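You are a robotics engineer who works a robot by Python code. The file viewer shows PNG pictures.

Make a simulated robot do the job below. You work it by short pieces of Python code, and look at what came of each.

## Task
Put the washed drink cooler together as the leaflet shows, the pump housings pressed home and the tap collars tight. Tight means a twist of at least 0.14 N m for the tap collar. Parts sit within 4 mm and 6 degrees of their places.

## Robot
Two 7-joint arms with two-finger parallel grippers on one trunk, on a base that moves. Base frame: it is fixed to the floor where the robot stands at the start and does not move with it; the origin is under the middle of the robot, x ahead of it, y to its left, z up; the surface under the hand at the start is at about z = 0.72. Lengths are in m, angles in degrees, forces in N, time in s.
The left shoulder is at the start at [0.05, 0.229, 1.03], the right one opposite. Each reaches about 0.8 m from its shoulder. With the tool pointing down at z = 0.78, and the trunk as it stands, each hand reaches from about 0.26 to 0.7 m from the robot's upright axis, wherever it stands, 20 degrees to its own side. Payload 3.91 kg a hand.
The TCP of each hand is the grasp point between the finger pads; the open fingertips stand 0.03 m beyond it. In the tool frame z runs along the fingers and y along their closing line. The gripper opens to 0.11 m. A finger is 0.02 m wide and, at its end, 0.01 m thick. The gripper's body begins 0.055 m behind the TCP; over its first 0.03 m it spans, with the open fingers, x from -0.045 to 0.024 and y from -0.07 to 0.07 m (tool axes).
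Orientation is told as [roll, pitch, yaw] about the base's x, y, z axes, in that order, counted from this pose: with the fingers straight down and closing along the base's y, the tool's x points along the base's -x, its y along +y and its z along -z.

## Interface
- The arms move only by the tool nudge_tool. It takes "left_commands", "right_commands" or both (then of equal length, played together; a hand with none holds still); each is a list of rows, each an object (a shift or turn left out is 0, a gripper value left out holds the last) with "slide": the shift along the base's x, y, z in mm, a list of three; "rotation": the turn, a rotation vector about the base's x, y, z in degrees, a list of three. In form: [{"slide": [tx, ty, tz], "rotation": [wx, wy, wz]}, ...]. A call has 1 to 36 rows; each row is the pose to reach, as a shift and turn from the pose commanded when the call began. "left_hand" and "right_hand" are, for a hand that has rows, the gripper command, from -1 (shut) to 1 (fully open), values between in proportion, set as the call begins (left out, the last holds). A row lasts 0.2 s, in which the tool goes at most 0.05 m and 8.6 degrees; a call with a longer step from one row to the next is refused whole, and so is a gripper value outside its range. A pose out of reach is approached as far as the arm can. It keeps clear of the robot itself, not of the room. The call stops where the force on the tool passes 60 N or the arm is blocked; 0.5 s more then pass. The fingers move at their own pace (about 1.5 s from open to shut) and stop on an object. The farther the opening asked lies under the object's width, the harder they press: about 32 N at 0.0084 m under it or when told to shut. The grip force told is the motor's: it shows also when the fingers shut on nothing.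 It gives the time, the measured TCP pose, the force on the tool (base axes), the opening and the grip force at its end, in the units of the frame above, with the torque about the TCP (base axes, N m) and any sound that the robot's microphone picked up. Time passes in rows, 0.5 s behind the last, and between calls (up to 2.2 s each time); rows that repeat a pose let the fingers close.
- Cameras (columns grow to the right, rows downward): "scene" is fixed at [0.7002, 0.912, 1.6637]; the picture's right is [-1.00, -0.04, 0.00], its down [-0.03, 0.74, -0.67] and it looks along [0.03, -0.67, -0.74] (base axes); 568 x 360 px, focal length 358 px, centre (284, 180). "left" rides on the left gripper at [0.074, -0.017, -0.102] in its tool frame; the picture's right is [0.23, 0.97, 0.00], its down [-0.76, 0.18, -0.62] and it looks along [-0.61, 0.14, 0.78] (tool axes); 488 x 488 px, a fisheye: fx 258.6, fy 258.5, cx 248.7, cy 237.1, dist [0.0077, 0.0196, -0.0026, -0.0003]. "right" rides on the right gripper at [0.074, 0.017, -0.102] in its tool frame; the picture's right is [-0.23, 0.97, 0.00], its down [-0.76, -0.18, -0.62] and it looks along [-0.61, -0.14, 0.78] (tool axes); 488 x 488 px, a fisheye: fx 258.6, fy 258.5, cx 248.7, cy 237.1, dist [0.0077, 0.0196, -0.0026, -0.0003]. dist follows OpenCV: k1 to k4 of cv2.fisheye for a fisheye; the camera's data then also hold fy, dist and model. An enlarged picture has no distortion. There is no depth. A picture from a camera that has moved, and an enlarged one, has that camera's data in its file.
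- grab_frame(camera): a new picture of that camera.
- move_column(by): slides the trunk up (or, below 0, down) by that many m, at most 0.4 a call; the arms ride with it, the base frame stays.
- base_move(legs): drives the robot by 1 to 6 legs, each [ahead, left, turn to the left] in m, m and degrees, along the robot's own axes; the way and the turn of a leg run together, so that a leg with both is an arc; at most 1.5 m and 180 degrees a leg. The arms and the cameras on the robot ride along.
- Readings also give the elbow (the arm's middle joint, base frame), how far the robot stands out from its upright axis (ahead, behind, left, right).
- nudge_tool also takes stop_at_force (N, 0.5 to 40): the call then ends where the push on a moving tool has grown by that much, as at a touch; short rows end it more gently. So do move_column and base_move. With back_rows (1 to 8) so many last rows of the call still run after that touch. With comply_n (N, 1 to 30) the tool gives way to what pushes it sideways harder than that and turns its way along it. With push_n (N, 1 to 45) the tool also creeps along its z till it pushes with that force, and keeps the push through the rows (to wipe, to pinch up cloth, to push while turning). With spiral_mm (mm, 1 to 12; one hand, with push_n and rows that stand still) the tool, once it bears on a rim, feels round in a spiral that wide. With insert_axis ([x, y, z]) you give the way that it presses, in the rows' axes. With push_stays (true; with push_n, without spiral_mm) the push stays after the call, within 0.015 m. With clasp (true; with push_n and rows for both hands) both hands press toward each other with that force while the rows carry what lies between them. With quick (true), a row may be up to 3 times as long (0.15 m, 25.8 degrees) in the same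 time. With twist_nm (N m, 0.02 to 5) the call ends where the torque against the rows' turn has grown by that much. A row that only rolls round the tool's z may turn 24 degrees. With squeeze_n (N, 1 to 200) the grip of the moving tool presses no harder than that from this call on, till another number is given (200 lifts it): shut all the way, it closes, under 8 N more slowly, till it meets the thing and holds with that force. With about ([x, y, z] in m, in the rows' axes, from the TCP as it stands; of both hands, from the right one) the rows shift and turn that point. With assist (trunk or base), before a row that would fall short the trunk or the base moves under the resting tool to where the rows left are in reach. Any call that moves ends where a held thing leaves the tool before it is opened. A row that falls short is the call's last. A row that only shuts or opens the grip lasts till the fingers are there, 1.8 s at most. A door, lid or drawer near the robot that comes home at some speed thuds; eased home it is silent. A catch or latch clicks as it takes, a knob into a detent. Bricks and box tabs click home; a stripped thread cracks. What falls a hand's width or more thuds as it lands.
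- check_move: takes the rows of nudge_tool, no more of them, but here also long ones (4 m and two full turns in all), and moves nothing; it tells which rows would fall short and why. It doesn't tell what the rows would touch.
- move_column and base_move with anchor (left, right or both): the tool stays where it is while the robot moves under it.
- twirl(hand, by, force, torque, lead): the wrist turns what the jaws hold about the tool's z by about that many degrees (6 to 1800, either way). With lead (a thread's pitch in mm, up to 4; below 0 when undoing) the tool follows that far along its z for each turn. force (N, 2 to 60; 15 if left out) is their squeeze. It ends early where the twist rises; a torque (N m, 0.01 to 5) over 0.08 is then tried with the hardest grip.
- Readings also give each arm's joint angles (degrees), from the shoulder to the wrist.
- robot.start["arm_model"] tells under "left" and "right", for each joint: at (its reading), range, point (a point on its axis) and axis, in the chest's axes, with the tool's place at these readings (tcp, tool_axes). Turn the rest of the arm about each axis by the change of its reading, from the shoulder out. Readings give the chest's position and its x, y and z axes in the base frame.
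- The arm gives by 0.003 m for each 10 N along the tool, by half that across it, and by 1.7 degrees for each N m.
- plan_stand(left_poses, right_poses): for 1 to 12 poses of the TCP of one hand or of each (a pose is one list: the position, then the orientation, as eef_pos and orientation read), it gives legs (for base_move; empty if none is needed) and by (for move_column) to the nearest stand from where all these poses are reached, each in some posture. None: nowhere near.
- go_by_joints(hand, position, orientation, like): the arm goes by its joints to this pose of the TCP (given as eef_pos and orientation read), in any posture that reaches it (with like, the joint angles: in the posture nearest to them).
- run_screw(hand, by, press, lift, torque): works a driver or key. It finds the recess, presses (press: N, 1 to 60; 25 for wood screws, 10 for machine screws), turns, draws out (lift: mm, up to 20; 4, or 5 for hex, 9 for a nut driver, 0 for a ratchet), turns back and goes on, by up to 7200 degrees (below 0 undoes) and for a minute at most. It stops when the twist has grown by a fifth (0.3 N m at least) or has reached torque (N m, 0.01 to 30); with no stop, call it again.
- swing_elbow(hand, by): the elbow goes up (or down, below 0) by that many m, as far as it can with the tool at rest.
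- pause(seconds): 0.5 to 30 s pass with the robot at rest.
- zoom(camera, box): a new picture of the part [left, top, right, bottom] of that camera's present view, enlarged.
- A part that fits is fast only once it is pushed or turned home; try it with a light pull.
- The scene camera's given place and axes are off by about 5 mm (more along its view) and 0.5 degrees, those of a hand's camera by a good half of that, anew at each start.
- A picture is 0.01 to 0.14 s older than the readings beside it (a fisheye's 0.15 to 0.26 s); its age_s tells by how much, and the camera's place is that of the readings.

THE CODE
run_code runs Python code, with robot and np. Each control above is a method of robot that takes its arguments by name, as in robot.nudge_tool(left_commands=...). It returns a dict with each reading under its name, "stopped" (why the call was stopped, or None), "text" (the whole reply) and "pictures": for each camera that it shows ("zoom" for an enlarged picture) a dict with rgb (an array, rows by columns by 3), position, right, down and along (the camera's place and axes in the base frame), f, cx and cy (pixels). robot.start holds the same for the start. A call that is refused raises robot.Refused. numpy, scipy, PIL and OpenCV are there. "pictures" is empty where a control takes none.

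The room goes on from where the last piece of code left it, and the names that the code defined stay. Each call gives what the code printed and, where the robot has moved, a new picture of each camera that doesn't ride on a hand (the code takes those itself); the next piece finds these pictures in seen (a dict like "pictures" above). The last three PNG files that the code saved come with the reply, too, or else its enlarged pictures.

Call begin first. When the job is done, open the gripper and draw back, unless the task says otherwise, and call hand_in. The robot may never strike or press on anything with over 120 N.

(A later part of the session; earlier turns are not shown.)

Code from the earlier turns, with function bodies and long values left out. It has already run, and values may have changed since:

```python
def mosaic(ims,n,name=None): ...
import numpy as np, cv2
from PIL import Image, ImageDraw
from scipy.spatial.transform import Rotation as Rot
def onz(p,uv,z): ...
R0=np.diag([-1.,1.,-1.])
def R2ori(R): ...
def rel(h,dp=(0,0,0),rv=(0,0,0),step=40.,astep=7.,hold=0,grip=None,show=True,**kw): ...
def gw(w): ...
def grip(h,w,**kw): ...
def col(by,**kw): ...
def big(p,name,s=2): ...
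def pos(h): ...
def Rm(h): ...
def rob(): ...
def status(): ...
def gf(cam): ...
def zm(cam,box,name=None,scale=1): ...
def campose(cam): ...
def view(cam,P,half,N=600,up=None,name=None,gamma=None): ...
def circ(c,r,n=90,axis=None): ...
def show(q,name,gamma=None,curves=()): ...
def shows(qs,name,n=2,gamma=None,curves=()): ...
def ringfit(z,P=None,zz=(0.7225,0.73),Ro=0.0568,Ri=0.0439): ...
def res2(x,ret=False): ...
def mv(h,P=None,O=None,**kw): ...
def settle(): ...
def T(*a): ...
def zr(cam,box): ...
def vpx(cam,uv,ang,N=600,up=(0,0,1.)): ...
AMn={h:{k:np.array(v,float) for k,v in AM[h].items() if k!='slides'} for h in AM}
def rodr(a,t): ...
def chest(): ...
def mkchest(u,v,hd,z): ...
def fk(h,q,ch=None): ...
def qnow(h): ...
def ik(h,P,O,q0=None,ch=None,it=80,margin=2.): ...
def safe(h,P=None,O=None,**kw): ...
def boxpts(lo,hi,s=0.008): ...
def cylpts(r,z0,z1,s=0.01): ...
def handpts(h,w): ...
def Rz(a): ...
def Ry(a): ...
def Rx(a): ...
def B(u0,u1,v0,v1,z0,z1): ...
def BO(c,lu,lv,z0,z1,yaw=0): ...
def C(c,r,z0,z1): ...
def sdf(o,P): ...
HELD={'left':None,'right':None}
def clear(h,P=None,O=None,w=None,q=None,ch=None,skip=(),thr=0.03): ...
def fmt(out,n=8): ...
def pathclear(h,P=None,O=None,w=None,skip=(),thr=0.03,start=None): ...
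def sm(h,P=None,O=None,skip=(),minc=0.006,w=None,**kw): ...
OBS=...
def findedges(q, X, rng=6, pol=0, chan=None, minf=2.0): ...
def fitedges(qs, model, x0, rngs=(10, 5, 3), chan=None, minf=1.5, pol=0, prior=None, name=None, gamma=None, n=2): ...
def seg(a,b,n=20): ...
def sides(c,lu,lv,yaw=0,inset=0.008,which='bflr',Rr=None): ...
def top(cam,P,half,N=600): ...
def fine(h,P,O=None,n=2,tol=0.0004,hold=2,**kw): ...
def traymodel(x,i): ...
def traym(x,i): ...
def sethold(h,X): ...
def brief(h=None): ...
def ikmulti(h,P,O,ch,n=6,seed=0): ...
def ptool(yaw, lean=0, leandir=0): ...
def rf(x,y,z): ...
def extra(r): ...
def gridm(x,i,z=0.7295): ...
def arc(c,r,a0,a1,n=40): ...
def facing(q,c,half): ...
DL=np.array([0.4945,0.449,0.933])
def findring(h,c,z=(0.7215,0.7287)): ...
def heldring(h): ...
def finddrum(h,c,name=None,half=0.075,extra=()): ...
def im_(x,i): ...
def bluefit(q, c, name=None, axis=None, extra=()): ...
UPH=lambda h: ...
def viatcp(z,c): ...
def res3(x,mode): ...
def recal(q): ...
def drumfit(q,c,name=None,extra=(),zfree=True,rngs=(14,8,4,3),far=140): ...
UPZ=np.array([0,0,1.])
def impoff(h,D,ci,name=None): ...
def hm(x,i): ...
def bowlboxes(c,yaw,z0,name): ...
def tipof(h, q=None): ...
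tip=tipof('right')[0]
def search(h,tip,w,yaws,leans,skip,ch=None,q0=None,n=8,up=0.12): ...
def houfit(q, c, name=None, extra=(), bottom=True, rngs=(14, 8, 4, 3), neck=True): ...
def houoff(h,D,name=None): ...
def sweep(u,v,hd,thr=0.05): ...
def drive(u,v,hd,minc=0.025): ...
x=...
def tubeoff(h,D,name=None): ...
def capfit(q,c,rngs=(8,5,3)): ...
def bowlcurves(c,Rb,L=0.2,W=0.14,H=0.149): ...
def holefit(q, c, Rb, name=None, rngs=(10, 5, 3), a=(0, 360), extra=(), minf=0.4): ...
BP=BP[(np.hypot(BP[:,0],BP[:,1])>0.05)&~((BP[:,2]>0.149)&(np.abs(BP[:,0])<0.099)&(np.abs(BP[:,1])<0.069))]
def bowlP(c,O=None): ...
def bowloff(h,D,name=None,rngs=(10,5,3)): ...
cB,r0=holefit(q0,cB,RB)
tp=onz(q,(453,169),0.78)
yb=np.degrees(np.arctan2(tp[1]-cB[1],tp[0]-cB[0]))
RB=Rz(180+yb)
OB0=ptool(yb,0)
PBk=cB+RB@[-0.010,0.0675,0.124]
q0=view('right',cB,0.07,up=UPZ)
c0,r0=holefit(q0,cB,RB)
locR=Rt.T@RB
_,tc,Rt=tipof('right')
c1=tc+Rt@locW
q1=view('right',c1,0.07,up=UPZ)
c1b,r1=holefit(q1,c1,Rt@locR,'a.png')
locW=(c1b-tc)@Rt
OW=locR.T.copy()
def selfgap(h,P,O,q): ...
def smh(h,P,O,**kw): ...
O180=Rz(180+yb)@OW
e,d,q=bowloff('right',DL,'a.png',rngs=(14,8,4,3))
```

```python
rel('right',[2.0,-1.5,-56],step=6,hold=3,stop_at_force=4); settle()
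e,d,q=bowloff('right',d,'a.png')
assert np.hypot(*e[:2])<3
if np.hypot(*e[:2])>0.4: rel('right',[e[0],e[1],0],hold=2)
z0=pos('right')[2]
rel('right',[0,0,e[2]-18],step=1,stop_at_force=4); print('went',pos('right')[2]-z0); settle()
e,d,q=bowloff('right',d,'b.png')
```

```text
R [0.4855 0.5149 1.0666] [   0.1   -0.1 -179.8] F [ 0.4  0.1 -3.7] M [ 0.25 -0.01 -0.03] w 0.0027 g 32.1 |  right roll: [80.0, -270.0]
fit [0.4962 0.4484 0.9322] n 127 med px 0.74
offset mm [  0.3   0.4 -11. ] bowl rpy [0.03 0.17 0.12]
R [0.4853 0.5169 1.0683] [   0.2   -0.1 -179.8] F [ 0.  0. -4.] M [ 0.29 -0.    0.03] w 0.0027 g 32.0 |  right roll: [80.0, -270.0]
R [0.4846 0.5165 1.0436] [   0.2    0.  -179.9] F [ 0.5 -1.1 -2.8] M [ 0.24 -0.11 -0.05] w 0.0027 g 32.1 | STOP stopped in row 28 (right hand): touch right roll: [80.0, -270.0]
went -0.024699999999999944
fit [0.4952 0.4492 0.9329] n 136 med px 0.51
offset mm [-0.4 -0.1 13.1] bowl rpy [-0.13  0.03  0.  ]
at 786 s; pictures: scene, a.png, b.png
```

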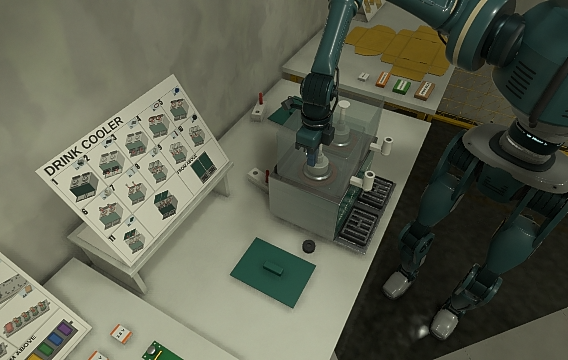

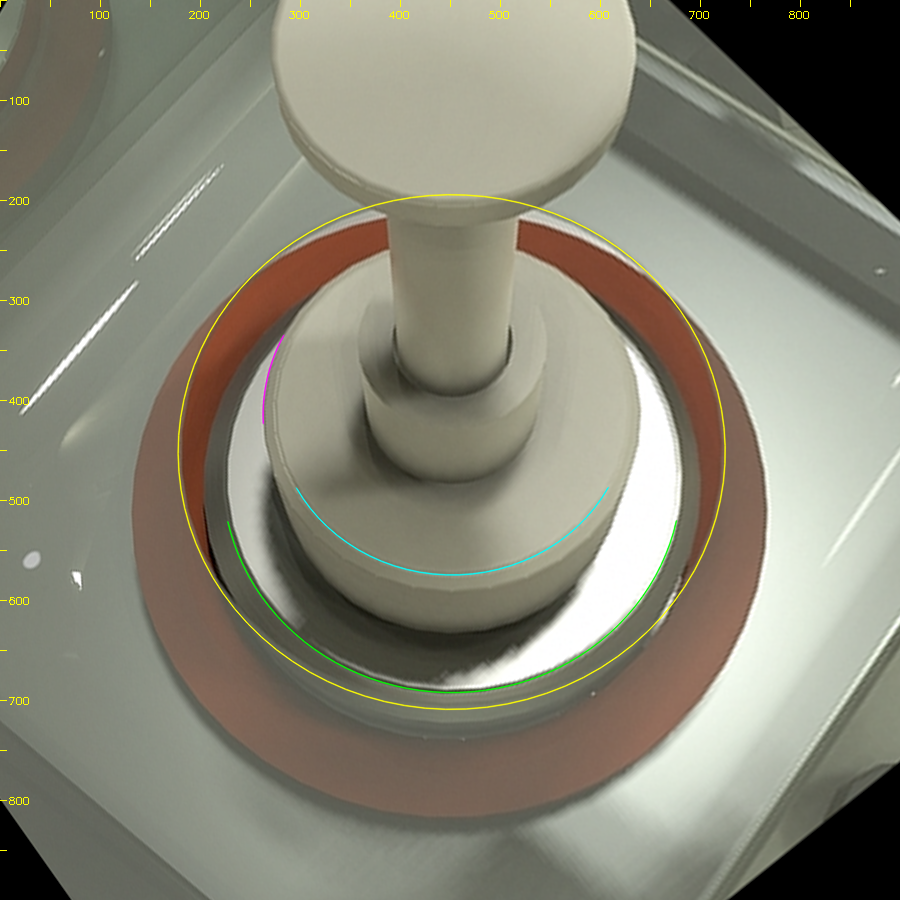

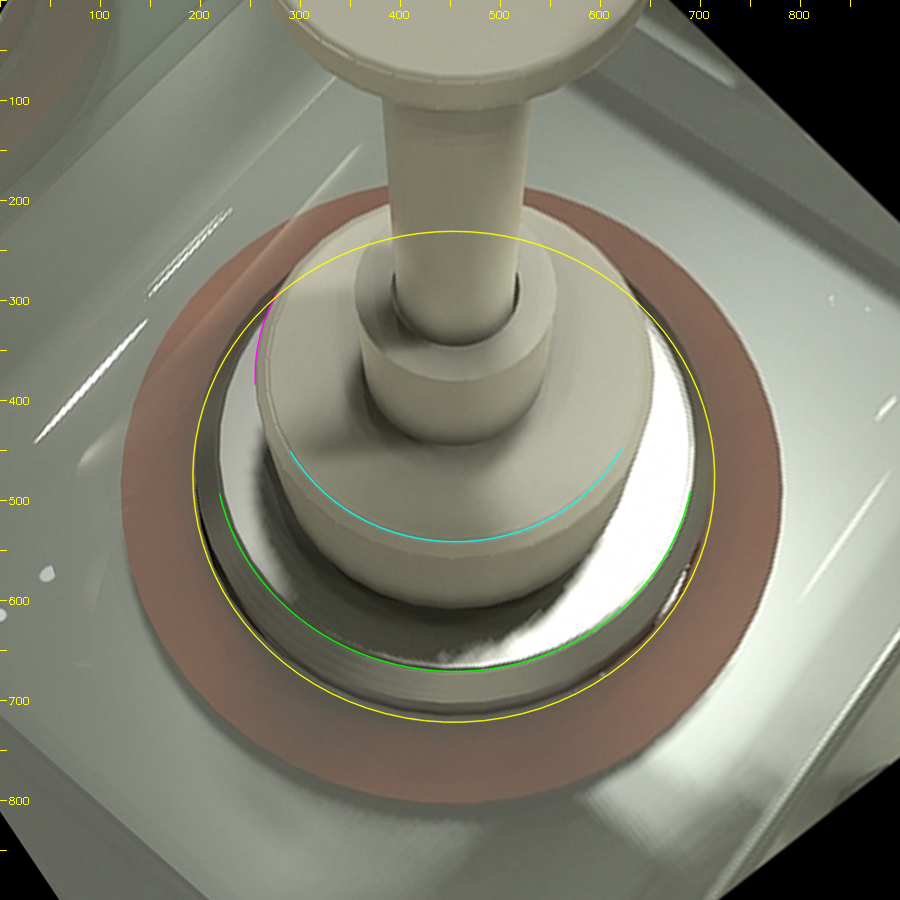

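```python
rel('right',[0,0,-2],step=1,hold=3)
grip('right',0.025); HELD['right']=None
rel('right',[0,0,110],step=15,hold=2); settle()
OBS.update(bowlboxes(DL,0,0.92,'bowlL'))
q=view('right',[0.45,0.42,0.98],0.16,N=900,up=np.array([1.,0,0])); show(q,'a.png',0.8,bowlcurves([DL[0],DL[1],0.92],Rz(0),0.198,0.138))
s1=np.array([0.6804,0.425,0.8095]); res_=[]
for ld in (-120,-110,-100,-90,-80):
    for lean in (30,40,50,60):
        for side in (0,180):
            O=Rz(ld)@ptool(side,lean); P=s1-[0,0,0.009]-0.02*O[:,2]
            c0_=min([min(list(clear('left',P+[0,0,dz],O,0.03,None,skip=('stem1',),thr=0.04).values())+[0.04]) for dz in (0,0.02,0.04)])
            if c0_<0.008: continue
            for vr in (0.5,0.58,0.66):
                ch=mkchest(0.005,vr,-60,1.21)
                qq,e=ik('left',P,O,[50,70,-80,60,90,-50,-40 if side==0 else 140],ch,it=100)
                if e<1e-3:
                    cl=clear('left',P,O,0.03,qq,ch,skip=('stem1',),thr=0.04); res_.append((min(list(cl.values())+[c0_]),ld,lean,side,vr,np.round(qq),fmt(cl,3)))
for r_ in sorted(res_,key=lambda t:-t[0])[:16]: print(round(r_[0]*1000),r_[1:])
```

```text
R [0.4843 0.5166 1.0436] [   0.2    0.  -179.8] F [1.9 0.7 2.6] M [ 0.2  -0.07  0.02] w 0.0027 g 31.6 |  right roll: [80.0, -270.0]
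R [0.4844 0.5166 1.0437] [   0.2    0.  -179.8] F [ 0.1  0.  -0.9] M [ 0.    0.04 -0.02] w 0.025 g 0.1 |  right roll: [80.0, -270.0]
R [0.486  0.5155 1.1526] [   0.2    0.  -179.8] F [ 0.  0. -1.] M [ 0.02 -0.01  0.01] w 0.025 g 0.1 |  right roll: [80.0, -270.0]
12 (-110, 30, 180, 0.5, array([ 36.,  78., -70.,  63., 134., -51.,  89.]), 'body-easel1 12, wrist-easel1 20, body-cooler 20')
12 (-110, 30, 180, 0.58, array([ 44.,  68., -69.,  58., 122., -53.,  99.]), 'body-easel1 12, wrist-easel1 20, body-cooler 20')
12 (-110, 30, 180, 0.66, array([ 52.,  55., -69.,  46., 114., -57., 103.]), 'body-easel1 12, wrist-easel1 20, body-cooler 20')
11 (-90, 30, 0, 0.5, array([ 35.,  84., -74.,  75., 132., -33., -69.]), 'body-rail 11, body-cooler 11, body-easel1 13')
11 (-90, 30, 0, 0.58, array([ 42.,  74., -72.,  71., 115., -37., -53.]), 'body-rail 11, body-cooler 11, body-easel1 13')
11 (-90, 30, 0, 0.66, array([ 50.,  62., -72.,  62., 105., -42., -46.]), 'body-rail 11, body-cooler 11, body-easel1 13')
11 (-90, 30, 180, 0.5, array([ 35.,  84., -74.,  75., 132., -33., 111.]), 'body-rail 11, body-cooler 11, body-easel1 13')
11 (-90, 30, 180, 0.58, array([ 42.,  74., -72.,  71., 115., -37., 127.]), 'body-rail 11, body-cooler 11, body-easel1 13')
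11 (-90, 30, 180, 0.66, array([ 50.,  62., -72.,  62., 105., -42., 134.]), 'body-rail 11, body-cooler 11, body-easel1 13')
11 (-90, 40, 0, 0.5, array([ 25.,  84., -69.,  72., 160., -32., -96.]), 'body-cooler 11, body-rail 12, body-easel1 13')
11 (-90, 40, 0, 0.58, array([ 33.,  74., -66.,  70., 136., -32., -74.]), 'body-cooler 11, body-rail 12, body-easel1 13')
11 (-90, 40, 0, 0.66, array([ 42.,  63., -67.,  62., 121., -34., -61.]), 'body-cooler 11, body-rail 12, body-easel1 13')
11 (-90, 40, 180, 0.5, array([ 25.,  84., -69.,  72., 160., -32.,  84.]), 'body-cooler 11, body-rail 12, body-easel1 13')
11 (-90, 40, 180, 0.58, array([ 33.,  74., -66.,  70., 136., -32., 106.]), 'body-cooler 11, body-rail 12, body-easel1 13')
11 (-90, 40, 180, 0.66, array([ 42.,  63., -67.,  62., 121., -34., 119.]), 'body-cooler 11, body-rail 12, body-easel1 13')
11 (-90, 50, 0, 0.5, array([ -12.,   76.,  -24.,   68.,  161.,  -39., -105.]), 'body-cooler 11, body-easel1 13, body-rail 18')
at 791 s; pictures: scene, a.png
```

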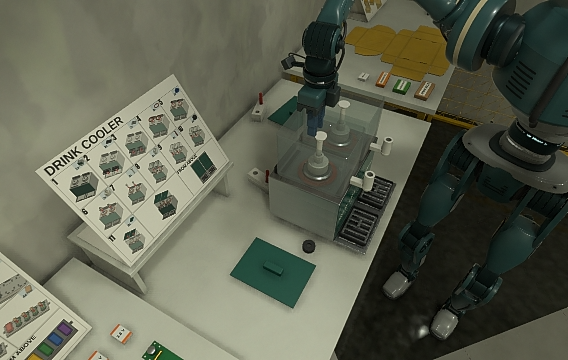

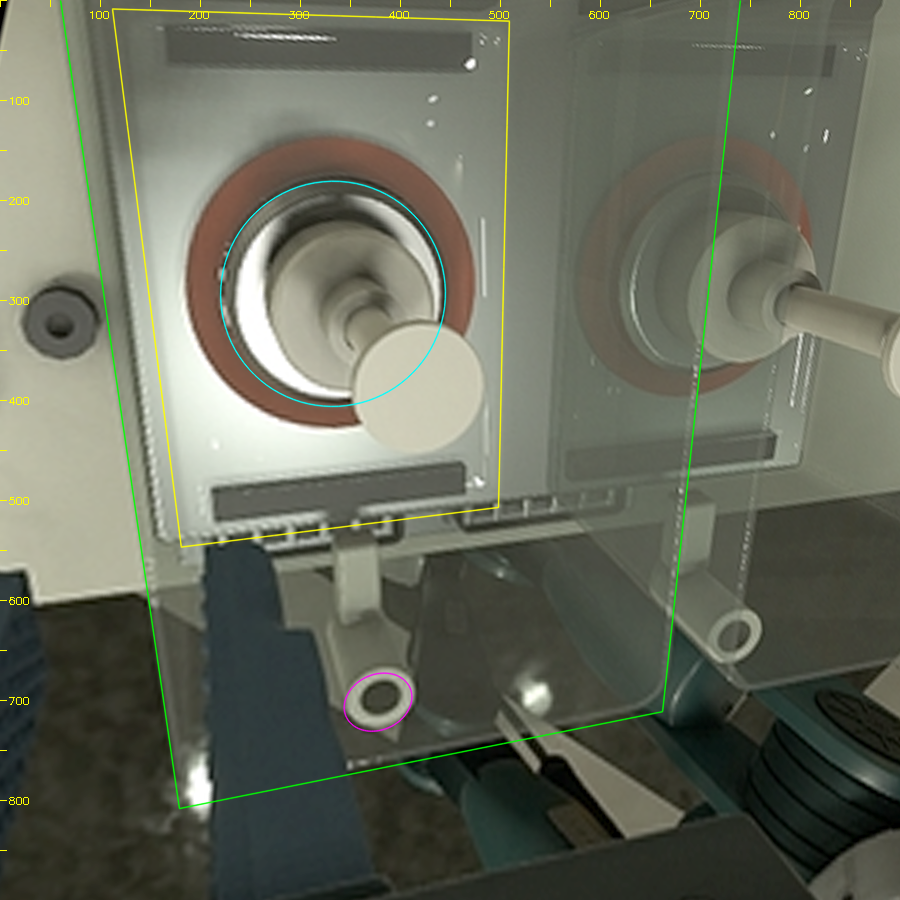

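```python
sm('right',[0.50,0.45,1.19],ptool(-150,0))
sm('right',[0.47,0.36,1.19],ptool(-40,0))
sm('right',rf(0.36,-0.30,1.19),ptool(45,0)); status()
col(-0.04)
drive(-0.012,0.17,72); drive(-0.012,0.17,0)
sm('right',rf(0.28,-0.30,1.15),ptool(0,0)); sm('left',rf(0.36,0.30,1.16),ptool(-20,0),grip=gw(0.03))
drive(-0.008,0.62,0); drive(-0.008,0.62,-60); drive(0.005,0.62,-60); status()
```

```text
R [0.4995 0.4493 1.1899] [  -0.3    0.2 -150. ] F [-0.5 -0.7  0.3] M [-0.01  0.02  0.  ] w 0.025 g 0.1 |  right roll: [120.0, -240.0]
R [0.4706 0.3608 1.1896] [  0.2  -0.3 -40. ] F [0.2 0.4 0.4] M [0.01 0.02 0.01] w 0.025 g 0.1 |  right roll: [230.0, -140.0]
R [0.4052 0.4206 1.1899] [-0.2  0.1 45. ] F [-0.4  0.5  0.2] M [-0.01 -0.02  0.04] w 0.025 g 0.0 |  right roll: [300.0, -60.0]
L [-0.1335  0.5375  1.1849] [-0.1  0.1 72.1] F [-0.1 -0.4 -0.1] M [0.   0.   0.01] w 0.0554 g 0.1 |  right roll: [300.0, -60.0]
R [0.4052 0.4206 1.1899] [-0.2  0.1 45. ] F [-0.4  0.5  0.2] M [-0.01 -0.02  0.04] w 0.025 g 0.0 |  right roll: [300.0, -60.0]
robot [ 0.0076  0.1711 71.9   ] chest z 1.2685 travel [-0.489, 0.014] t 799.9
left q [75.2, 63.2, -47.7, 133.9, 106.3, -115.2, 72.1] elbow [-0.4051  0.5154  1.2445]
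right q [-28.9, 117.0, 40.9, 120.8, -65.3, 85.6, -107.6] elbow [0.5266 0.1449 1.3944]
robot [-0.0113  0.1685 72.    ] None []
   drive near: rfing-bowlRr 49, rfing-bowlLf 49, rfing-bowlRl 49, rfing-bowlLr 49
robot [-0.0062  0.1705  0.2   ] None []
R [ 0.2751 -0.1291  1.1509] [-0.2  0.   0.1] F [ 0.1 -0.   0.1] M [-0.    0.01  0.  ] w 0.025 g 0.0 |  right roll: [320.0, -40.0]
L [0.3517 0.4716 1.1578] [ -0.1   0.  -20.1] F [-0.4 -0.1 -0.2] M [-0.02  0.04  0.03] w 0.0305 g 0.0 |  left roll: [200.0, -140.0]
robot [-0.0127  0.6206  0.1   ] None []
robot [ -0.0104   0.6163 -60.3   ] None []
robot [  0.0082   0.6216 -59.8   ] None []
L [0.4485 0.4584 1.1575] [ -0.1   0.1 -80.1] F [ 0.5 -0.4 -0.1] M [-0.04  0.03  0.  ] w 0.0305 g 0.0 |  
R [-0.1105  0.2263  1.151 ] [ -0.2   0.1 -60.1] F [0.4 0.2 0.2] M [-0.    0.03  0.02] w 0.025 g 0.1 |  
robot [  0.0082   0.6216 -59.8   ] chest z 1.2361 travel [-0.455, 0.048] t 817.2
left q [85.1, 68.0, -61.2, 119.7, 101.0, -111.9, 33.1] elbow [0.541  0.7215 1.2319]
right q [-20.6, 102.0, 41.5, 135.8, -67.5, 95.9, -126.4] elbow [-0.4033  0.279   1.3023]
at 817 s; pictures: scene
```

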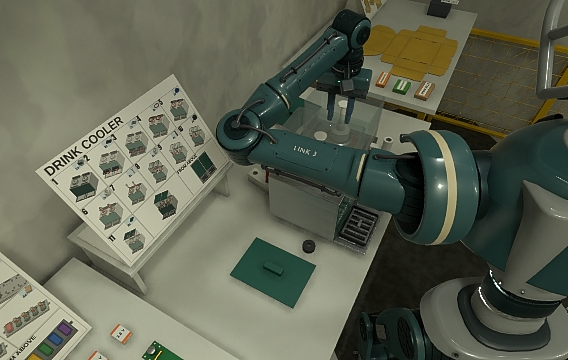

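```python
import inspect,glob
status()
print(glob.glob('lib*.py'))
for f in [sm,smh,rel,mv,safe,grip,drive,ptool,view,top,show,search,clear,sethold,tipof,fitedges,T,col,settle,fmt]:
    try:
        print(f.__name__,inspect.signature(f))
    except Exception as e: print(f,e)
print(list(OBS.keys()))
print(s1)
```

```text
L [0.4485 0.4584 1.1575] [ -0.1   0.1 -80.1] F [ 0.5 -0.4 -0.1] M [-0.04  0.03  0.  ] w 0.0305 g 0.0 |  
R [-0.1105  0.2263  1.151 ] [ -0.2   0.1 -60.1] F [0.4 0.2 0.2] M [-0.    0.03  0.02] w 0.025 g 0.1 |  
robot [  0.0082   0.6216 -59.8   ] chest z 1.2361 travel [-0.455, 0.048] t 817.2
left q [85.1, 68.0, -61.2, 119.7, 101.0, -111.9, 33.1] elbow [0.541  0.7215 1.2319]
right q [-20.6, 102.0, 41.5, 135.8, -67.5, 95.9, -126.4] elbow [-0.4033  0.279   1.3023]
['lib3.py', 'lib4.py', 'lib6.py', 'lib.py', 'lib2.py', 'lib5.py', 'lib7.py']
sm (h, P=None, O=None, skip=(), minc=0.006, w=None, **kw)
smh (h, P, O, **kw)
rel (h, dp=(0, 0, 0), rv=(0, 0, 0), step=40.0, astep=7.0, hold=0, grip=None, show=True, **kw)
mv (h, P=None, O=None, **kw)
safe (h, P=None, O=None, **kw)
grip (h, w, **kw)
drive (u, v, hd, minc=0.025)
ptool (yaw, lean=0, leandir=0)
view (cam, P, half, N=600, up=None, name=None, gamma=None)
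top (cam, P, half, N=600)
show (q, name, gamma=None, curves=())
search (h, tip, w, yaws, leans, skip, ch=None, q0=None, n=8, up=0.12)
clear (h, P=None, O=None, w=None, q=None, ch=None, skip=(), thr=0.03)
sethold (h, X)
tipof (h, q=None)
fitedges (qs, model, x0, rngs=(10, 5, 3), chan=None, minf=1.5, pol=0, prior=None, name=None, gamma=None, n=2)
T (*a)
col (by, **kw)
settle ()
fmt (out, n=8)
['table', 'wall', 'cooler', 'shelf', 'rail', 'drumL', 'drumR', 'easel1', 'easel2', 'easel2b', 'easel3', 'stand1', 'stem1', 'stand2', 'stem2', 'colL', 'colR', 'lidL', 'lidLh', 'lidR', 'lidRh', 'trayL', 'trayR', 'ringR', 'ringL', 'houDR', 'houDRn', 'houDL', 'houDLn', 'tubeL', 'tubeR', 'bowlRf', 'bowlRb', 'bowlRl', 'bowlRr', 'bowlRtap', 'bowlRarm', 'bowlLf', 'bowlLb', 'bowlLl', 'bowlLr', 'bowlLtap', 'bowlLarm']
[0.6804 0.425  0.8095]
at 817 s; pictures: none, as the robot has not moved
```

```python
p=gf('scene'); big(p,'a.png',2)
```

```text
## view (cam, P, half, N=600, up=None, name=None, gamma=None) names ('virt', 'zat', 'show')
## mkchest (u, v, hd, z) names ('np', 'array', 'Rot', 'from_euler', 'as_matrix')
## campose (cam) names ('BASEPIC', 'gf', 'tuple', 'pos', 'ori', 'get')
## shows (qs, name, n=2, gamma=None, curves=()) names ('mosaic', 'draw')
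## circ (c, r, n=90, axis=None) names ('np', 'linspace', 'pi', 'array', 'asarray', 'float', 'linalg', 'norm', 'cross', 'outer', 'cos', 'sin')
at 817 s; pictures: a.png
```

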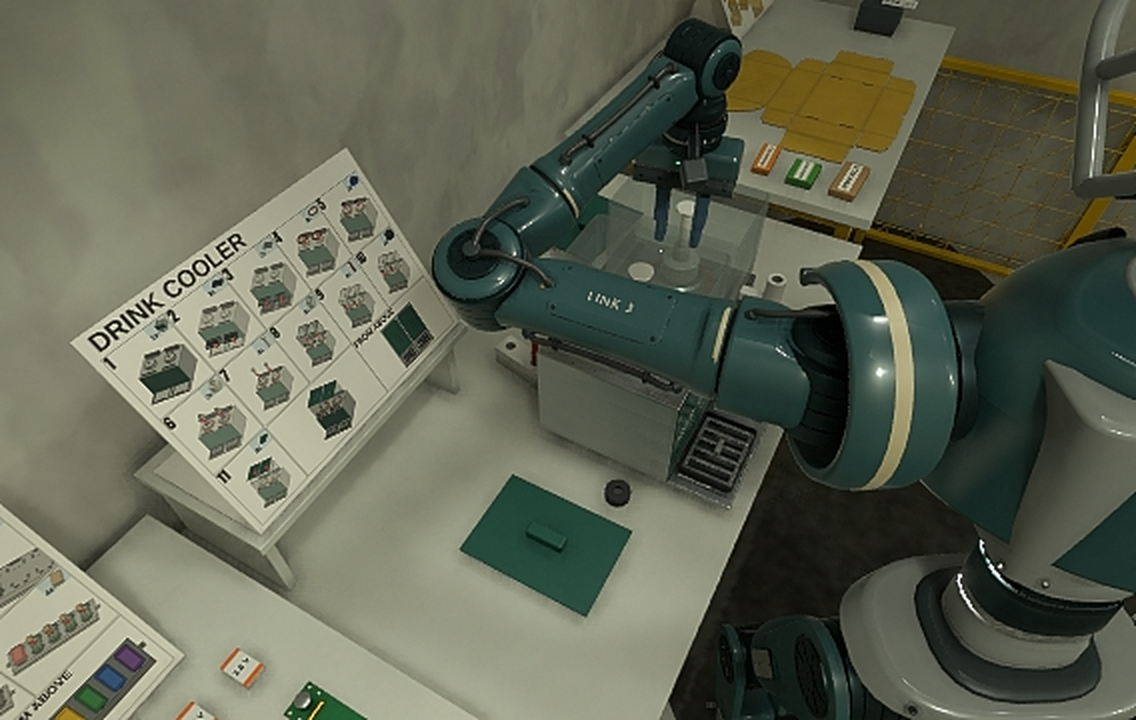

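```python
z1=zm('scene',[160,130,200,170]); z2=zm('scene',[178,108,218,148]); z3=zm('scene',[110,212,155,257]); z4=zm('scene',[145,175,190,220])
for z in (z1,z2,z3,z4): print(z['rgb'].shape)
def sq(z,n=560): return np.array(Image.fromarray(z['rgb']).resize((n,n),Image.LANCZOS))
mosaic([sq(z) for z in (z1,z2,z3,z4)],2,'a.png')
q=view('scene',s1-[0,0,0.03],0.07,up=UPZ); show(q,'b.png',0.8)
```

```text
(360, 568, 3)
(360, 568, 3)
(360, 568, 3)
(360, 568, 3)
at 817 s; pictures: a.png, b.png
```

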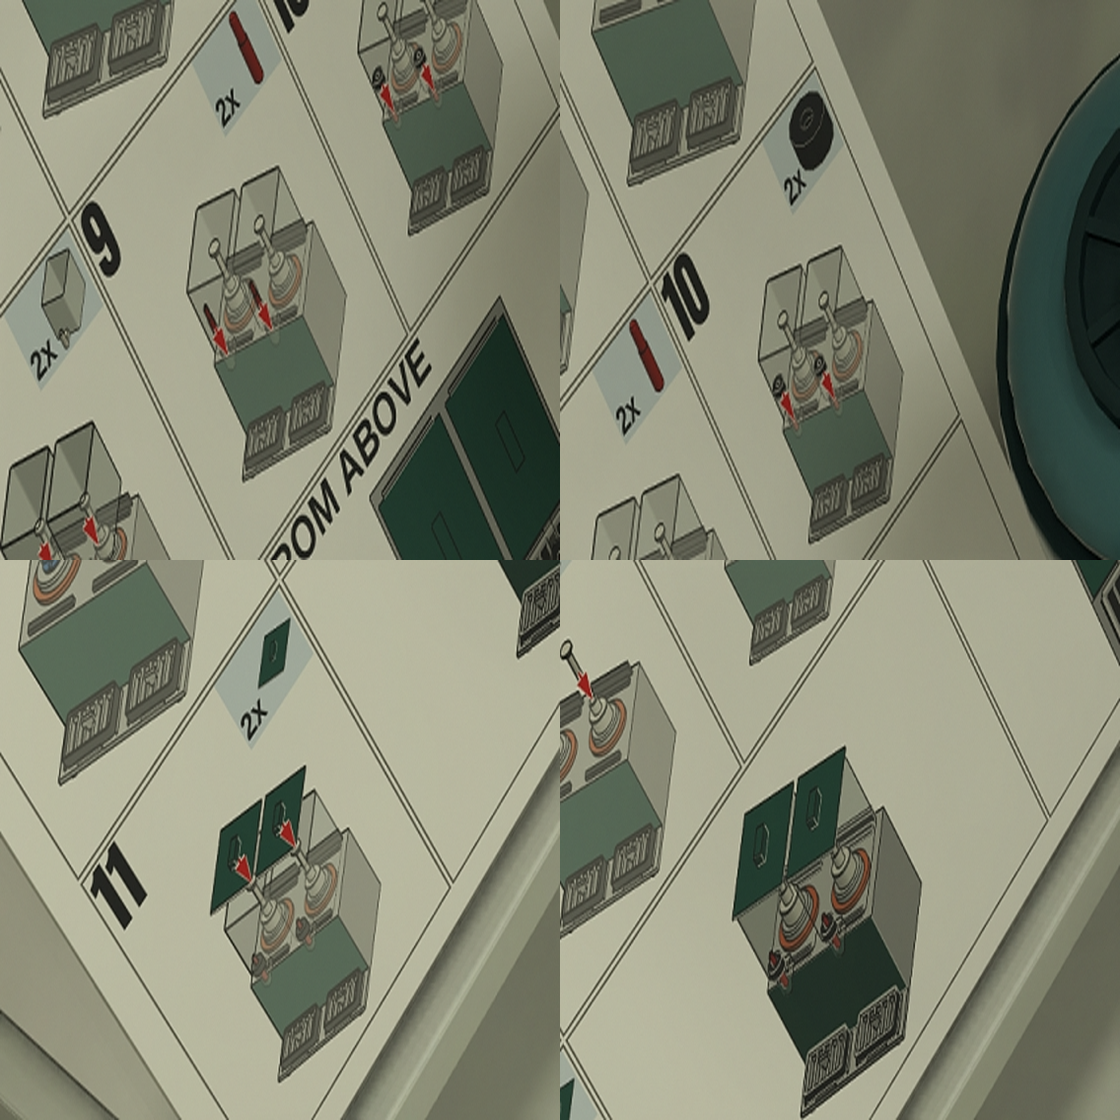

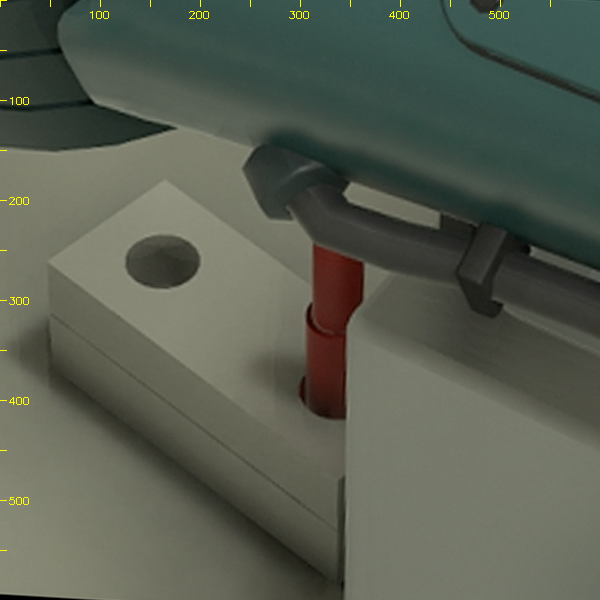

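```python
O1=Rz(-90)@ptool(0,35); P1=s1-[0,0,0.009]-0.02*O1[:,2]
print(O1,P1)
def dry(h,way,w,skip=(),start=None):
    st=start
    for P,O in way:
        out,st=pathclear(h,P,O,w=w,skip=skip,start=st,thr=0.04)
        p,R,pts,_=fk(h,st[2]); print(np.round(st[0],3),'q',np.round(st[2]),'err %.4f'%np.linalg.norm(p-st[0]),'elbow',np.round(pts[3],2),'|',fmt(out,5))
    return st
for k in ['easel1','easel2','easel2b','easel3','cooler','rail','shelf','bowlLb','stand1']: print(k,OBS[k][1],OBS[k][2])
way=[([0.55,0.62,1.16],Rz(-90)@R0),([0.60,0.64,1.05],O1),([0.665,0.60,0.97],O1),(P1-0.12*O1[:,2],O1),(P1-0.05*O1[:,2],O1),(P1,O1),(P1+[0,0,0.045],O1)]
dry('left',way,0.03,skip=('stem1',))
```

```text
[[-0.      1.      0.    ]
 [ 0.8192  0.     -0.5736]
 [-0.5736  0.     -0.8192]] [0.6804 0.4365 0.8169]
easel1 [0.867  0.7225 0.865 ] [0.117  0.2275 0.02  ]
easel2 [0.8795 0.519  0.81  ] [0.1045 0.011  0.09  ]
easel2b [0.8795 0.925  0.81  ] [0.1045 0.015  0.09  ]
easel3 [0.86  0.715 1.   ] [0.16  0.215 0.02 ]
cooler [0.5005 0.3693 0.816 ] [0.1115 0.1588 0.096 ]
rail [0.603 0.37  0.925] [0.009 0.15  0.015]
shelf [0.34   0.3693 0.7295] [0.049  0.1588 0.0095]
bowlLb [0.5925 0.449  0.995 ] [0.002 0.07  0.075]
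stand1 [0.709  0.4185 0.7385] [0.05   0.02   0.0185]
[0.55 0.62 1.16] q [  82.  103.  -61.  118.  102. -108.  -12.] err 0.0000 elbow [0.47 0.89 1.25] | clear
[0.6  0.64 1.05] q [ 91. 123. -96. 112. 113. -60. -49.] err 0.0000 elbow [0.39 0.96 1.23] | clear
[0.665 0.6   0.97 ] q [  93.  106. -112.   93.  119.  -48.  -59.] err 0.0000 elbow [0.46 0.91 1.22] | clear
[0.68  0.505 0.915] q [  90.   86. -122.   82.  130.  -34.  -60.] err 0.0000 elbow [0.52 0.81 1.23] | body-rail 26, body-bowlLb 28, body-bowlLl 28, fing-rail 34, fing-cooler 37
[0.68  0.465 0.858] q [  79.   73. -121.   73.  146.  -27.  -71.] err 0.0000 elbow [0.53 0.75 1.2 ] | body-rail 11, body-cooler 11, body-easel1 13, body-easel3 27, body-bowlLb 29
[0.68  0.436 0.817] q [  69.   65. -115.   63.  155.  -26.  -78.] err 0.0000 elbow [0.53 0.71 1.17] | body-rail 11, body-cooler 11, body-easel1 13, body-easel3 23, wrist-rail 25
[0.68  0.436 0.862] q [  81.   69. -123.   70.  146.  -27.  -68.] err 0.0000 elbow [0.54 0.73 1.21] | body-rail 11, body-cooler 11, body-easel1 13, body-easel3 23, body-bowlLb 29
at 817 s; pictures: none, as the robot has not moved
```

```python
for yaw in (180,-170,-150,-135,-120,150,135,0):
  for lean,ld in ((0,0),(15,-90),(25,-90),(15,-45)):
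    O=ptool(yaw,lean,ld); P=s1-[0,0,0.009]-0.02*O[:,2]
    q,e=ik('left',P,O,[69,65,-115,63,155,-26,-78],it=200)
    o=clear('left',P,O,0.03,q,skip=('stem1',),thr=0.04)
    o2=clear('left',P+[0,0,0.1],O,0.03,None,skip=('stem1',),thr=0.04)
    print(yaw,lean,ld,np.round(q),round(e,4),fmt(o,3),'|',fmt(o2,2))
print(AMn['left']['range'])
```

```text
180 0 0 [  80.   47. -127.   50.  117.  -53. -125.] 0.0 fore-bowlLb -21, fore-bowlLl -21, body-rail 23 | clear
180 15 -90 [  77.   58. -120.   59.  119.  -40. -131.] 0.0001 fore-bowlLb -1, fore-bowlLl -1, cam-easel3 6 | body-rail 35
180 25 -90 [  70.   63. -111.   62.  126.  -33. -142.] 0.0002 cam-easel3 -8, cam-easel2 -2, cam-easel1 3 | body-rail 30, cam-easel3 40
180 15 -45 [  88.   54. -138.   69.  101.  -31. -106.] 0.0001 fore-bowlLb -31, fore-bowlLl -31, wrist-bowlLb -2 | wrist-bowlLb 8, body-bowlLb 21
-170 0 0 [  81.   47. -129.   50.  118.  -52. -115.] 0.0 fore-bowlLb -20, fore-bowlLl -20, body-rail 21 | body-bowlLb 38, body-rail 39
-170 15 -90 [  78.   57. -121.   59.  121.  -39. -122.] 0.0 fore-bowlLb -1, fore-bowlLl -1, cam-easel3 -1 | body-rail 35, body-bowlLb 38
-170 25 -90 [  71.   63. -113.   62.  127.  -32. -132.] 0.0 cam-easel3 -9, cam-easel1 -4, cam-easel2 -3 | body-rail 30, body-bowlLb 38
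-170 15 -45 [  89.   53. -140.   69.  103.  -29.  -96.] 0.0001 fore-bowlLb -32, fore-bowlLl -32, wrist-bowlLb -2 | wrist-bowlLb 8, body-bowlLb 19
-150 0 0 [  82.   46. -133.   50.  122.  -51.  -96.] 0.0 fore-bowlLb -19, fore-bowlLl -18, body-rail 19 | body-bowlLb 37, body-rail 38
-150 15 -90 [  80.   56. -126.   59.  124.  -38. -103.] 0.0 fore-bowlLb -2, fore-bowlLl -2, cam-easel1 4 | body-rail 28, body-bowlLb 37
-150 25 -90 [  73.   62. -117.   62.  131.  -31. -114.] 0.0 cam-easel1 -9, cam-easel3 -3, cam-easel2 5 | body-rail 22, body-bowlLb 37
-150 15 -45 [  91.   52. -145.   69.  107.  -27.  -77.] 0.0 fore-bowlLb -32, fore-bowlLl -32, wrist-bowlLb -2 | wrist-bowlLb 8, body-rail 16
-135 0 0 [  83.   45. -136.   50.  125.  -50.  -82.] 0.0 fore-bowlLb -18, fore-bowlLl -17, body-rail 11 | body-bowlLb 29, body-rail 34
-135 15 -90 [  82.   56. -129.   59.  127.  -37.  -89.] 0.0001 fore-bowlLb -3, fore-bowlLl -3, cam-easel1 6 | body-rail 26, body-bowlLb 29
-135 25 -90 [  75.   62. -120.   62.  133.  -30. -100.] 0.0 cam-easel1 -4, cam-easel3 7, body-cooler 11 | body-rail 19, body-bowlLb 29
-135 15 -45 [  91.   52. -145.   69.  107.  -27.  -62.] 0.0 fore-bowlLb -32, fore-bowlLl -32, body-cooler -9 | wrist-bowlLb 8, body-bowlLb 8
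-120 0 0 [  84.   44. -140.   50.  128.  -49.  -68.] 0.0001 fore-bowlLb -18, fore-bowlLl -15, body-rail 7 | body-bowlLb 25, body-rail 33
-120 15 -90 [  83.   55. -133.   59.  130.  -36.  -75.] 0.0001 fore-bowlLb -4, fore-bowlLl -4, body-rail 7 | body-bowlLb 25, body-rail 28
-120 25 -90 [  77.   61. -123.   62.  136.  -30.  -87.] 0.0 body-cooler 7, body-rail 8, fore-bowlLb 17 | body-rail 22, body-bowlLb 25
-120 15 -45 [  91.   52. -144.   69.  106.  -28.  -47.] 0.0001 fore-bowlLb -32, fore-bowlLl -32, body-cooler -12 | body-bowlLb 4, wrist-bowlLb 8
150 0 0 [  78.   48. -122.   50.  113.  -54. -154.] 0.0 fore-bowlLb -23, fore-bowlLl -23, body-rail 19 | body-bowlLb 37, body-bowlLr 37
150 15 -90 [  74.   58. -114.   59.  115.  -41. -160.] 0.0 fore-bowlLb -1, fore-bowlLl -1, body-rail 19 | body-rail 36, body-bowlLb 37
150 25 -90 [  66.   63. -105.   62.  122.  -34. -170.] 0.0001 fore-bowlLb 18, fore-bowlLl 18, body-rail 19 | body-rail 31, body-bowlLb 37
150 15 -45 [  84.   56. -131.   69.   96.  -33. -135.] 0.0001 fore-bowlLb -30, fore-bowlLl -30, body-rail -3 | wrist-bowlLb 8, body-bowlLb 15
135 0 0 [  77.   48. -120.   50.  111.  -55. -168.] 0.0 fore-bowlLb -24, fore-bowlLl -24, body-rail 11 | body-bowlLb 29, body-bowlLr 34
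135 15 -90 [  50.   59.  -72.   60.   90.  -53. -170.] 0.0021 fore-bowlLb -1, fore-bowlLl -1, body-rail 11 | body-bowlLb 29, body-rail 35
135 25 -90 [  39.   63.  -60.   68.   90.  -45. -170.] 0.0165 fore-bowlLb 7, fore-bowlLl 7, body-rail 11 | body-bowlLb 29, body-rail 30
135 15 -45 [  83.   57. -128.   69.   94.  -34. -150.] 0.0 fore-bowlLb -30, fore-bowlLl -30, body-cooler -8 | body-bowlLb 7, wrist-bowlLb 8
0 0 0 [  85.   43. -142.   50.  131.  -48.   52.] 0.0001 fore-bowlLb -18, fore-bowlLl -14, cam-rail -7 | cam-bowlLb -2, cam-bowlLr 5
0 15 -90 [  88.   52. -144.   59.  142.  -33.   39.] 0.0001 fore-bowlLb -7, fore-bowlLl -7, cam-rail -7 | cam-bowlLb -2, cam-bowlLr 36
0 25 -90 [  87.   56. -145.   62.  162.  -26.   19.] 0.0 cam-cooler -9, cam-rail -7, cam-bowlLb -2 | cam-bowlLb -2, cam-bowlLl 21
0 15 -45 [  90.   52. -144.   69.  105.  -28.   73.] 0.0001 fore-bowlLb -32, fore-bowlLl -32, cam-cooler -20 | cam-bowlLb -2, wrist-bowlLb 8
[[ -66.  170.]
 [ -23.  147.]
 [-147.  147.]
 [   2.  144.]
 [-164.  164.]
 [-115.  115.]
 [-172.  172.]]
at 817 s; pictures: none, as the robot has not moved
```

```python
sm('left',[0.55,0.62,1.16],Rz(-90)@R0,step=30)
sm('left',[0.60,0.64,1.05],O1,step=25,astep=5)
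sm('left',[0.672,0.59,0.97],O1,step=20,stop_at_force=8)
settle(); status()
p=gf('left'); show(p,'a.png',0.8,[s1])
qa=view('left',s1-[0,0,0.03],0.06,up=UPZ,N=800); show(qa,'b.png',0.8,[circ(s1,0.006),circ(s1-[0,0,0.0525],0.0085)])
```

```text
L [0.5508 0.6202 1.1611] [ -0.1  -0.2 -90.1] F [ 0.   0.2 -0.2] M [-0.   -0.02  0.01] w 0.0305 g 0.1 |  left roll: [160.0, -180.0]
L [0.5996 0.64   1.0506] [  0.1 -34.6 -89.9] F [0.4 0.3 0.4] M [ 0.03 -0.03  0.03] w 0.0305 g 0.1 |  left roll: [130.0, -250.0]
L [0.6716 0.5897 0.9714] [  0.3 -35.  -90.1] F [0.5 0.  0.1] M [ 0.03 -0.03 -0.01] w 0.0305 g 0.1 |  left roll: [110.0, -240.0]
L [0.6716 0.5898 0.9715] [  0.3 -35.  -90.1] F [ 0.2 -0.7 -0.2] M [-0.02 -0.03 -0.01] w 0.0305 g 0.0 |  
R [-0.111   0.2247  1.1505] [ -0.2   0.1 -60.1] F [ 0.2  0.1 -0.3] M [0.03 0.   0.  ] w 0.025 g 0.1 |  
robot [  0.0083   0.6217 -59.8   ] chest z 1.2339 travel [-0.455, 0.048] t 827.2
left q [91.3, 103.8, -110.6, 91.9, 120.1, -47.3, -58.5] elbow [0.4677 0.8981 1.2249]
right q [-20.4, 102.1, 41.6, 135.7, -67.2, 96.0, -126.5] elbow [-0.4033  0.279   1.3023]
at 827 s; pictures: scene, a.png, b.png
```

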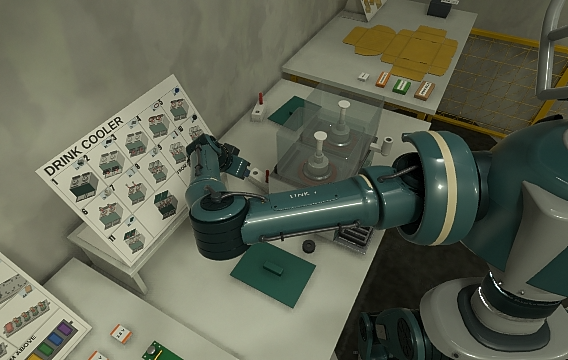

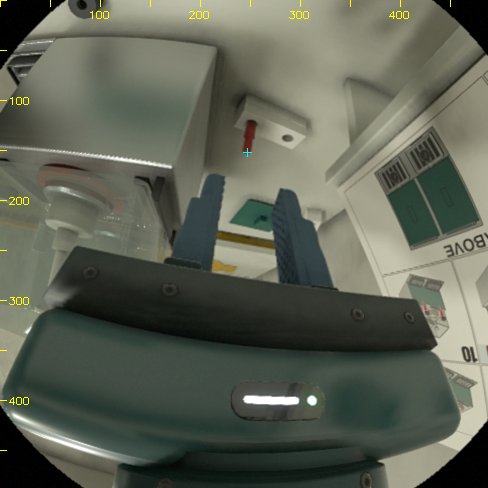

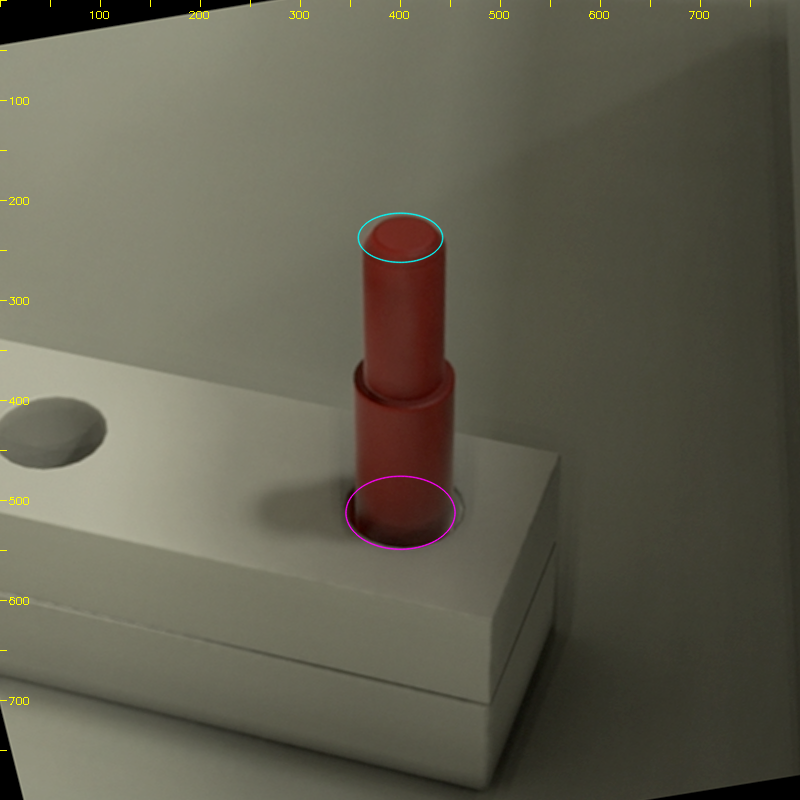

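```python
sm('left',P1-0.12*O1[:,2],O1,step=12,stop_at_force=5,skip=('stem1',))
settle()
qb=view('left',s1-[0,0,0.03],0.05,up=UPZ,N=700)
sm('left',P1-0.045*O1[:,2],O1,step=8,stop_at_force=4,skip=('stem1',))
settle()
qc=view('left',s1-[0,0,0.03],0.05,up=UPZ,N=700)
shows([qb,qc],'b.png',2,0.8,[circ(s1,0.006),circ(s1-[0,0,0.0525],0.0085)])
p=gf('left'); big(p,'a.png',1.6)
q=view('scene',[0.68,0.5,0.9],0.16,up=UPZ,N=700); show(q,'c.png',0.8)
```

```text
near: body-rail 26, body-bowlLb 29, body-bowlLl 29
L [0.6804 0.5064 0.9137] [ -0.1 -35.5 -89.7] F [ 0.2 -0.2 -0.3] M [-0.01  0.02  0.  ] w 0.0305 g 0.0 |  left roll: [110.0, -230.0]
   near: body-rail 11, body-cooler 11, body-easel1 13, body-easel3 25, body-bowlLb 29
L [0.6815 0.4636 0.8519] [ -0.4 -35.  -90. ] F [-0.3  0.7 -0.5] M [0.03 0.03 0.01] w 0.0305 g 0.1 |  left roll: [110.0, -250.0]
at 837 s; pictures: scene, b.png, a.png, c.png
```

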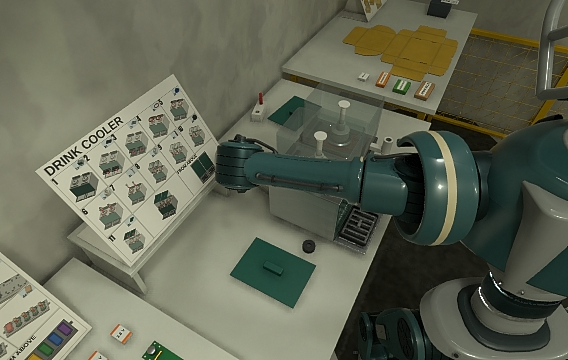

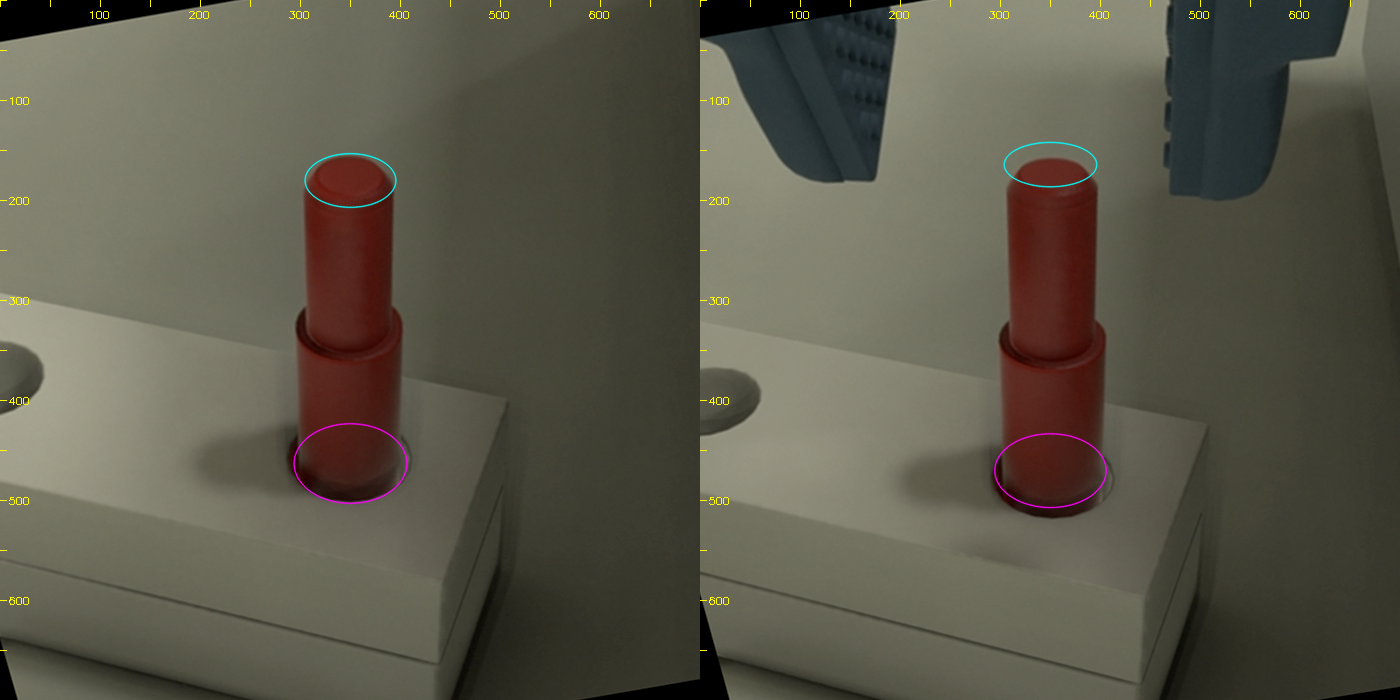

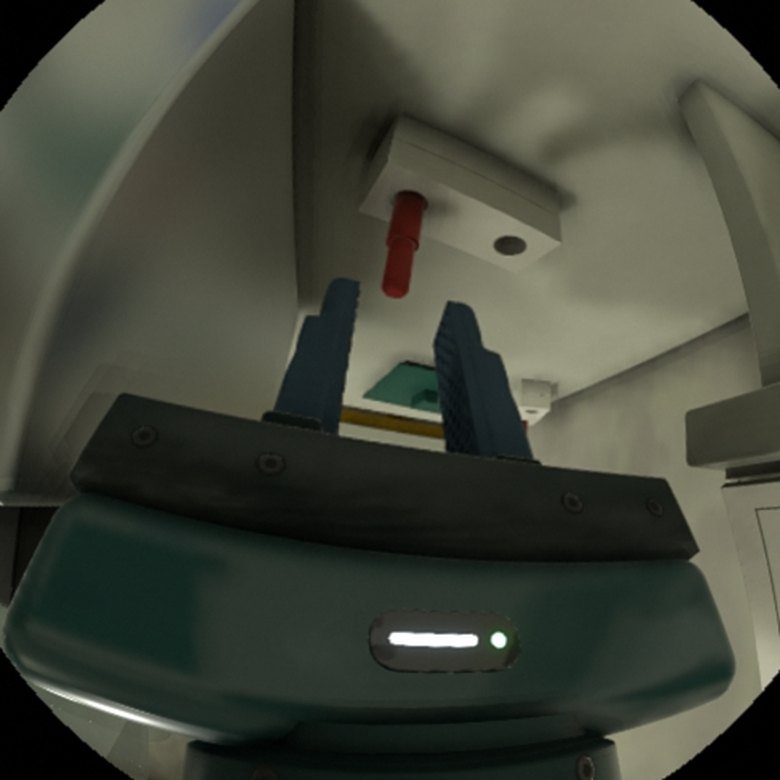

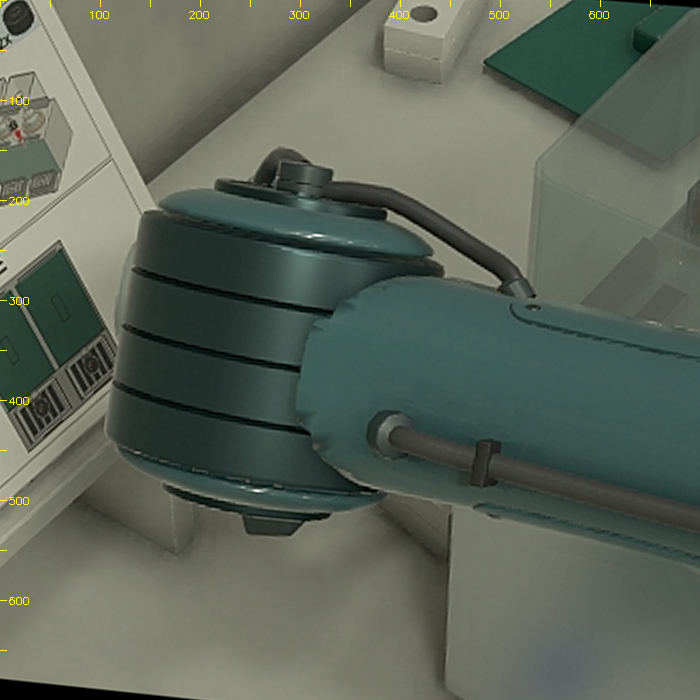

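```python
RED=[1,-1,0]
def cylsil(q,c,a,r,s0,s1_,n=20):
    # silhouette lines of a cylinder: c + s*a, s from s0 to s1_
    a=np.asarray(a,float)/np.linalg.norm(a); d=q['position']-c; d=d-a*(d@a); D=np.linalg.norm(d); d/=D; e=np.cross(a,d)
    k=r/D; out=[]
    for sg in (1,-1):
        o=c+r*(k*d+sg*np.sqrt(1-k*k)*e); out.append(seg(o+s0*a,o+s1_*a,n))
    return out
def arca(q,c,a,r,a0,a1,n=30):
    a=np.asarray(a,float)/np.linalg.norm(a); d=q['position']-c; d=d-a*(d@a); d/=np.linalg.norm(d); e=np.cross(a,d)
    t=np.radians(np.linspace(a0,a1,n)); return c+r*(np.outer(np.cos(t),d)+np.outer(np.sin(t),e))
def stemmodel(q,c,a,R1,R2,L1,Rt_,low=0.048):
    dn=-np.asarray(a,float)/np.linalg.norm(a)
    return cylsil(q,c,dn,R1,0.003,L1-0.004)+cylsil(q,c,dn,R2,L1+0.002,low)+[arca(q,c,dn,Rt_,130,230),arca(q,c+L1*dn,dn,R2,95,115,8),arca(q,c+L1*dn,dn,R2,-115,-95,8)]
qs=[qa,qb,qc]
x=fitedges(qs,lambda y,i:stemmodel(qs[i],y[:3],[y[3],y[4],1],*y[5:9]),np.r_[s1-[0,0,0.001],0,0,0.006,0.0073,0.027,0.0045],rngs=(14,8,4),chan=RED,minf=0.5,name='a.png',n=3,gamma=0.8)
print(x)
tip,tc,Rt=tipof('left'); print(tip,tc,pos('left'))
```

```text
fit [ 0.6814  0.4135  0.8004 -0.014   0.1516  0.0065  0.0084  0.0312  0.0056] n 320 med px 0.47
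Traceback (most recent call last):
  File "code127", line 16, in <module>
    x=fitedges(qs,lambda y,i:stemmodel(qs[i],y[:3],[y[3],y[4],1],*y[5:9]),np.r_[s1-[0,0,0.001],0,0,0.006,0.0073,0.027,0.0045],rngs=(14,8,4),chan=RED,minf=0.5,name='a.png',n=3,gamma=0.8)
  File "code2", line 14, in mosaic
    rows.append(np.hstack(ims[i:i+n]))
                ~~~~~~~~~^^^^^^^^^^^^
ValueError: all the input array dimensions except for the concatenation axis must match exactly, but along dimension 0, the array at index 0 has size 800 and the array at index 1 has size 700
at 837 s; pictures: none, as the robot has not moved
```

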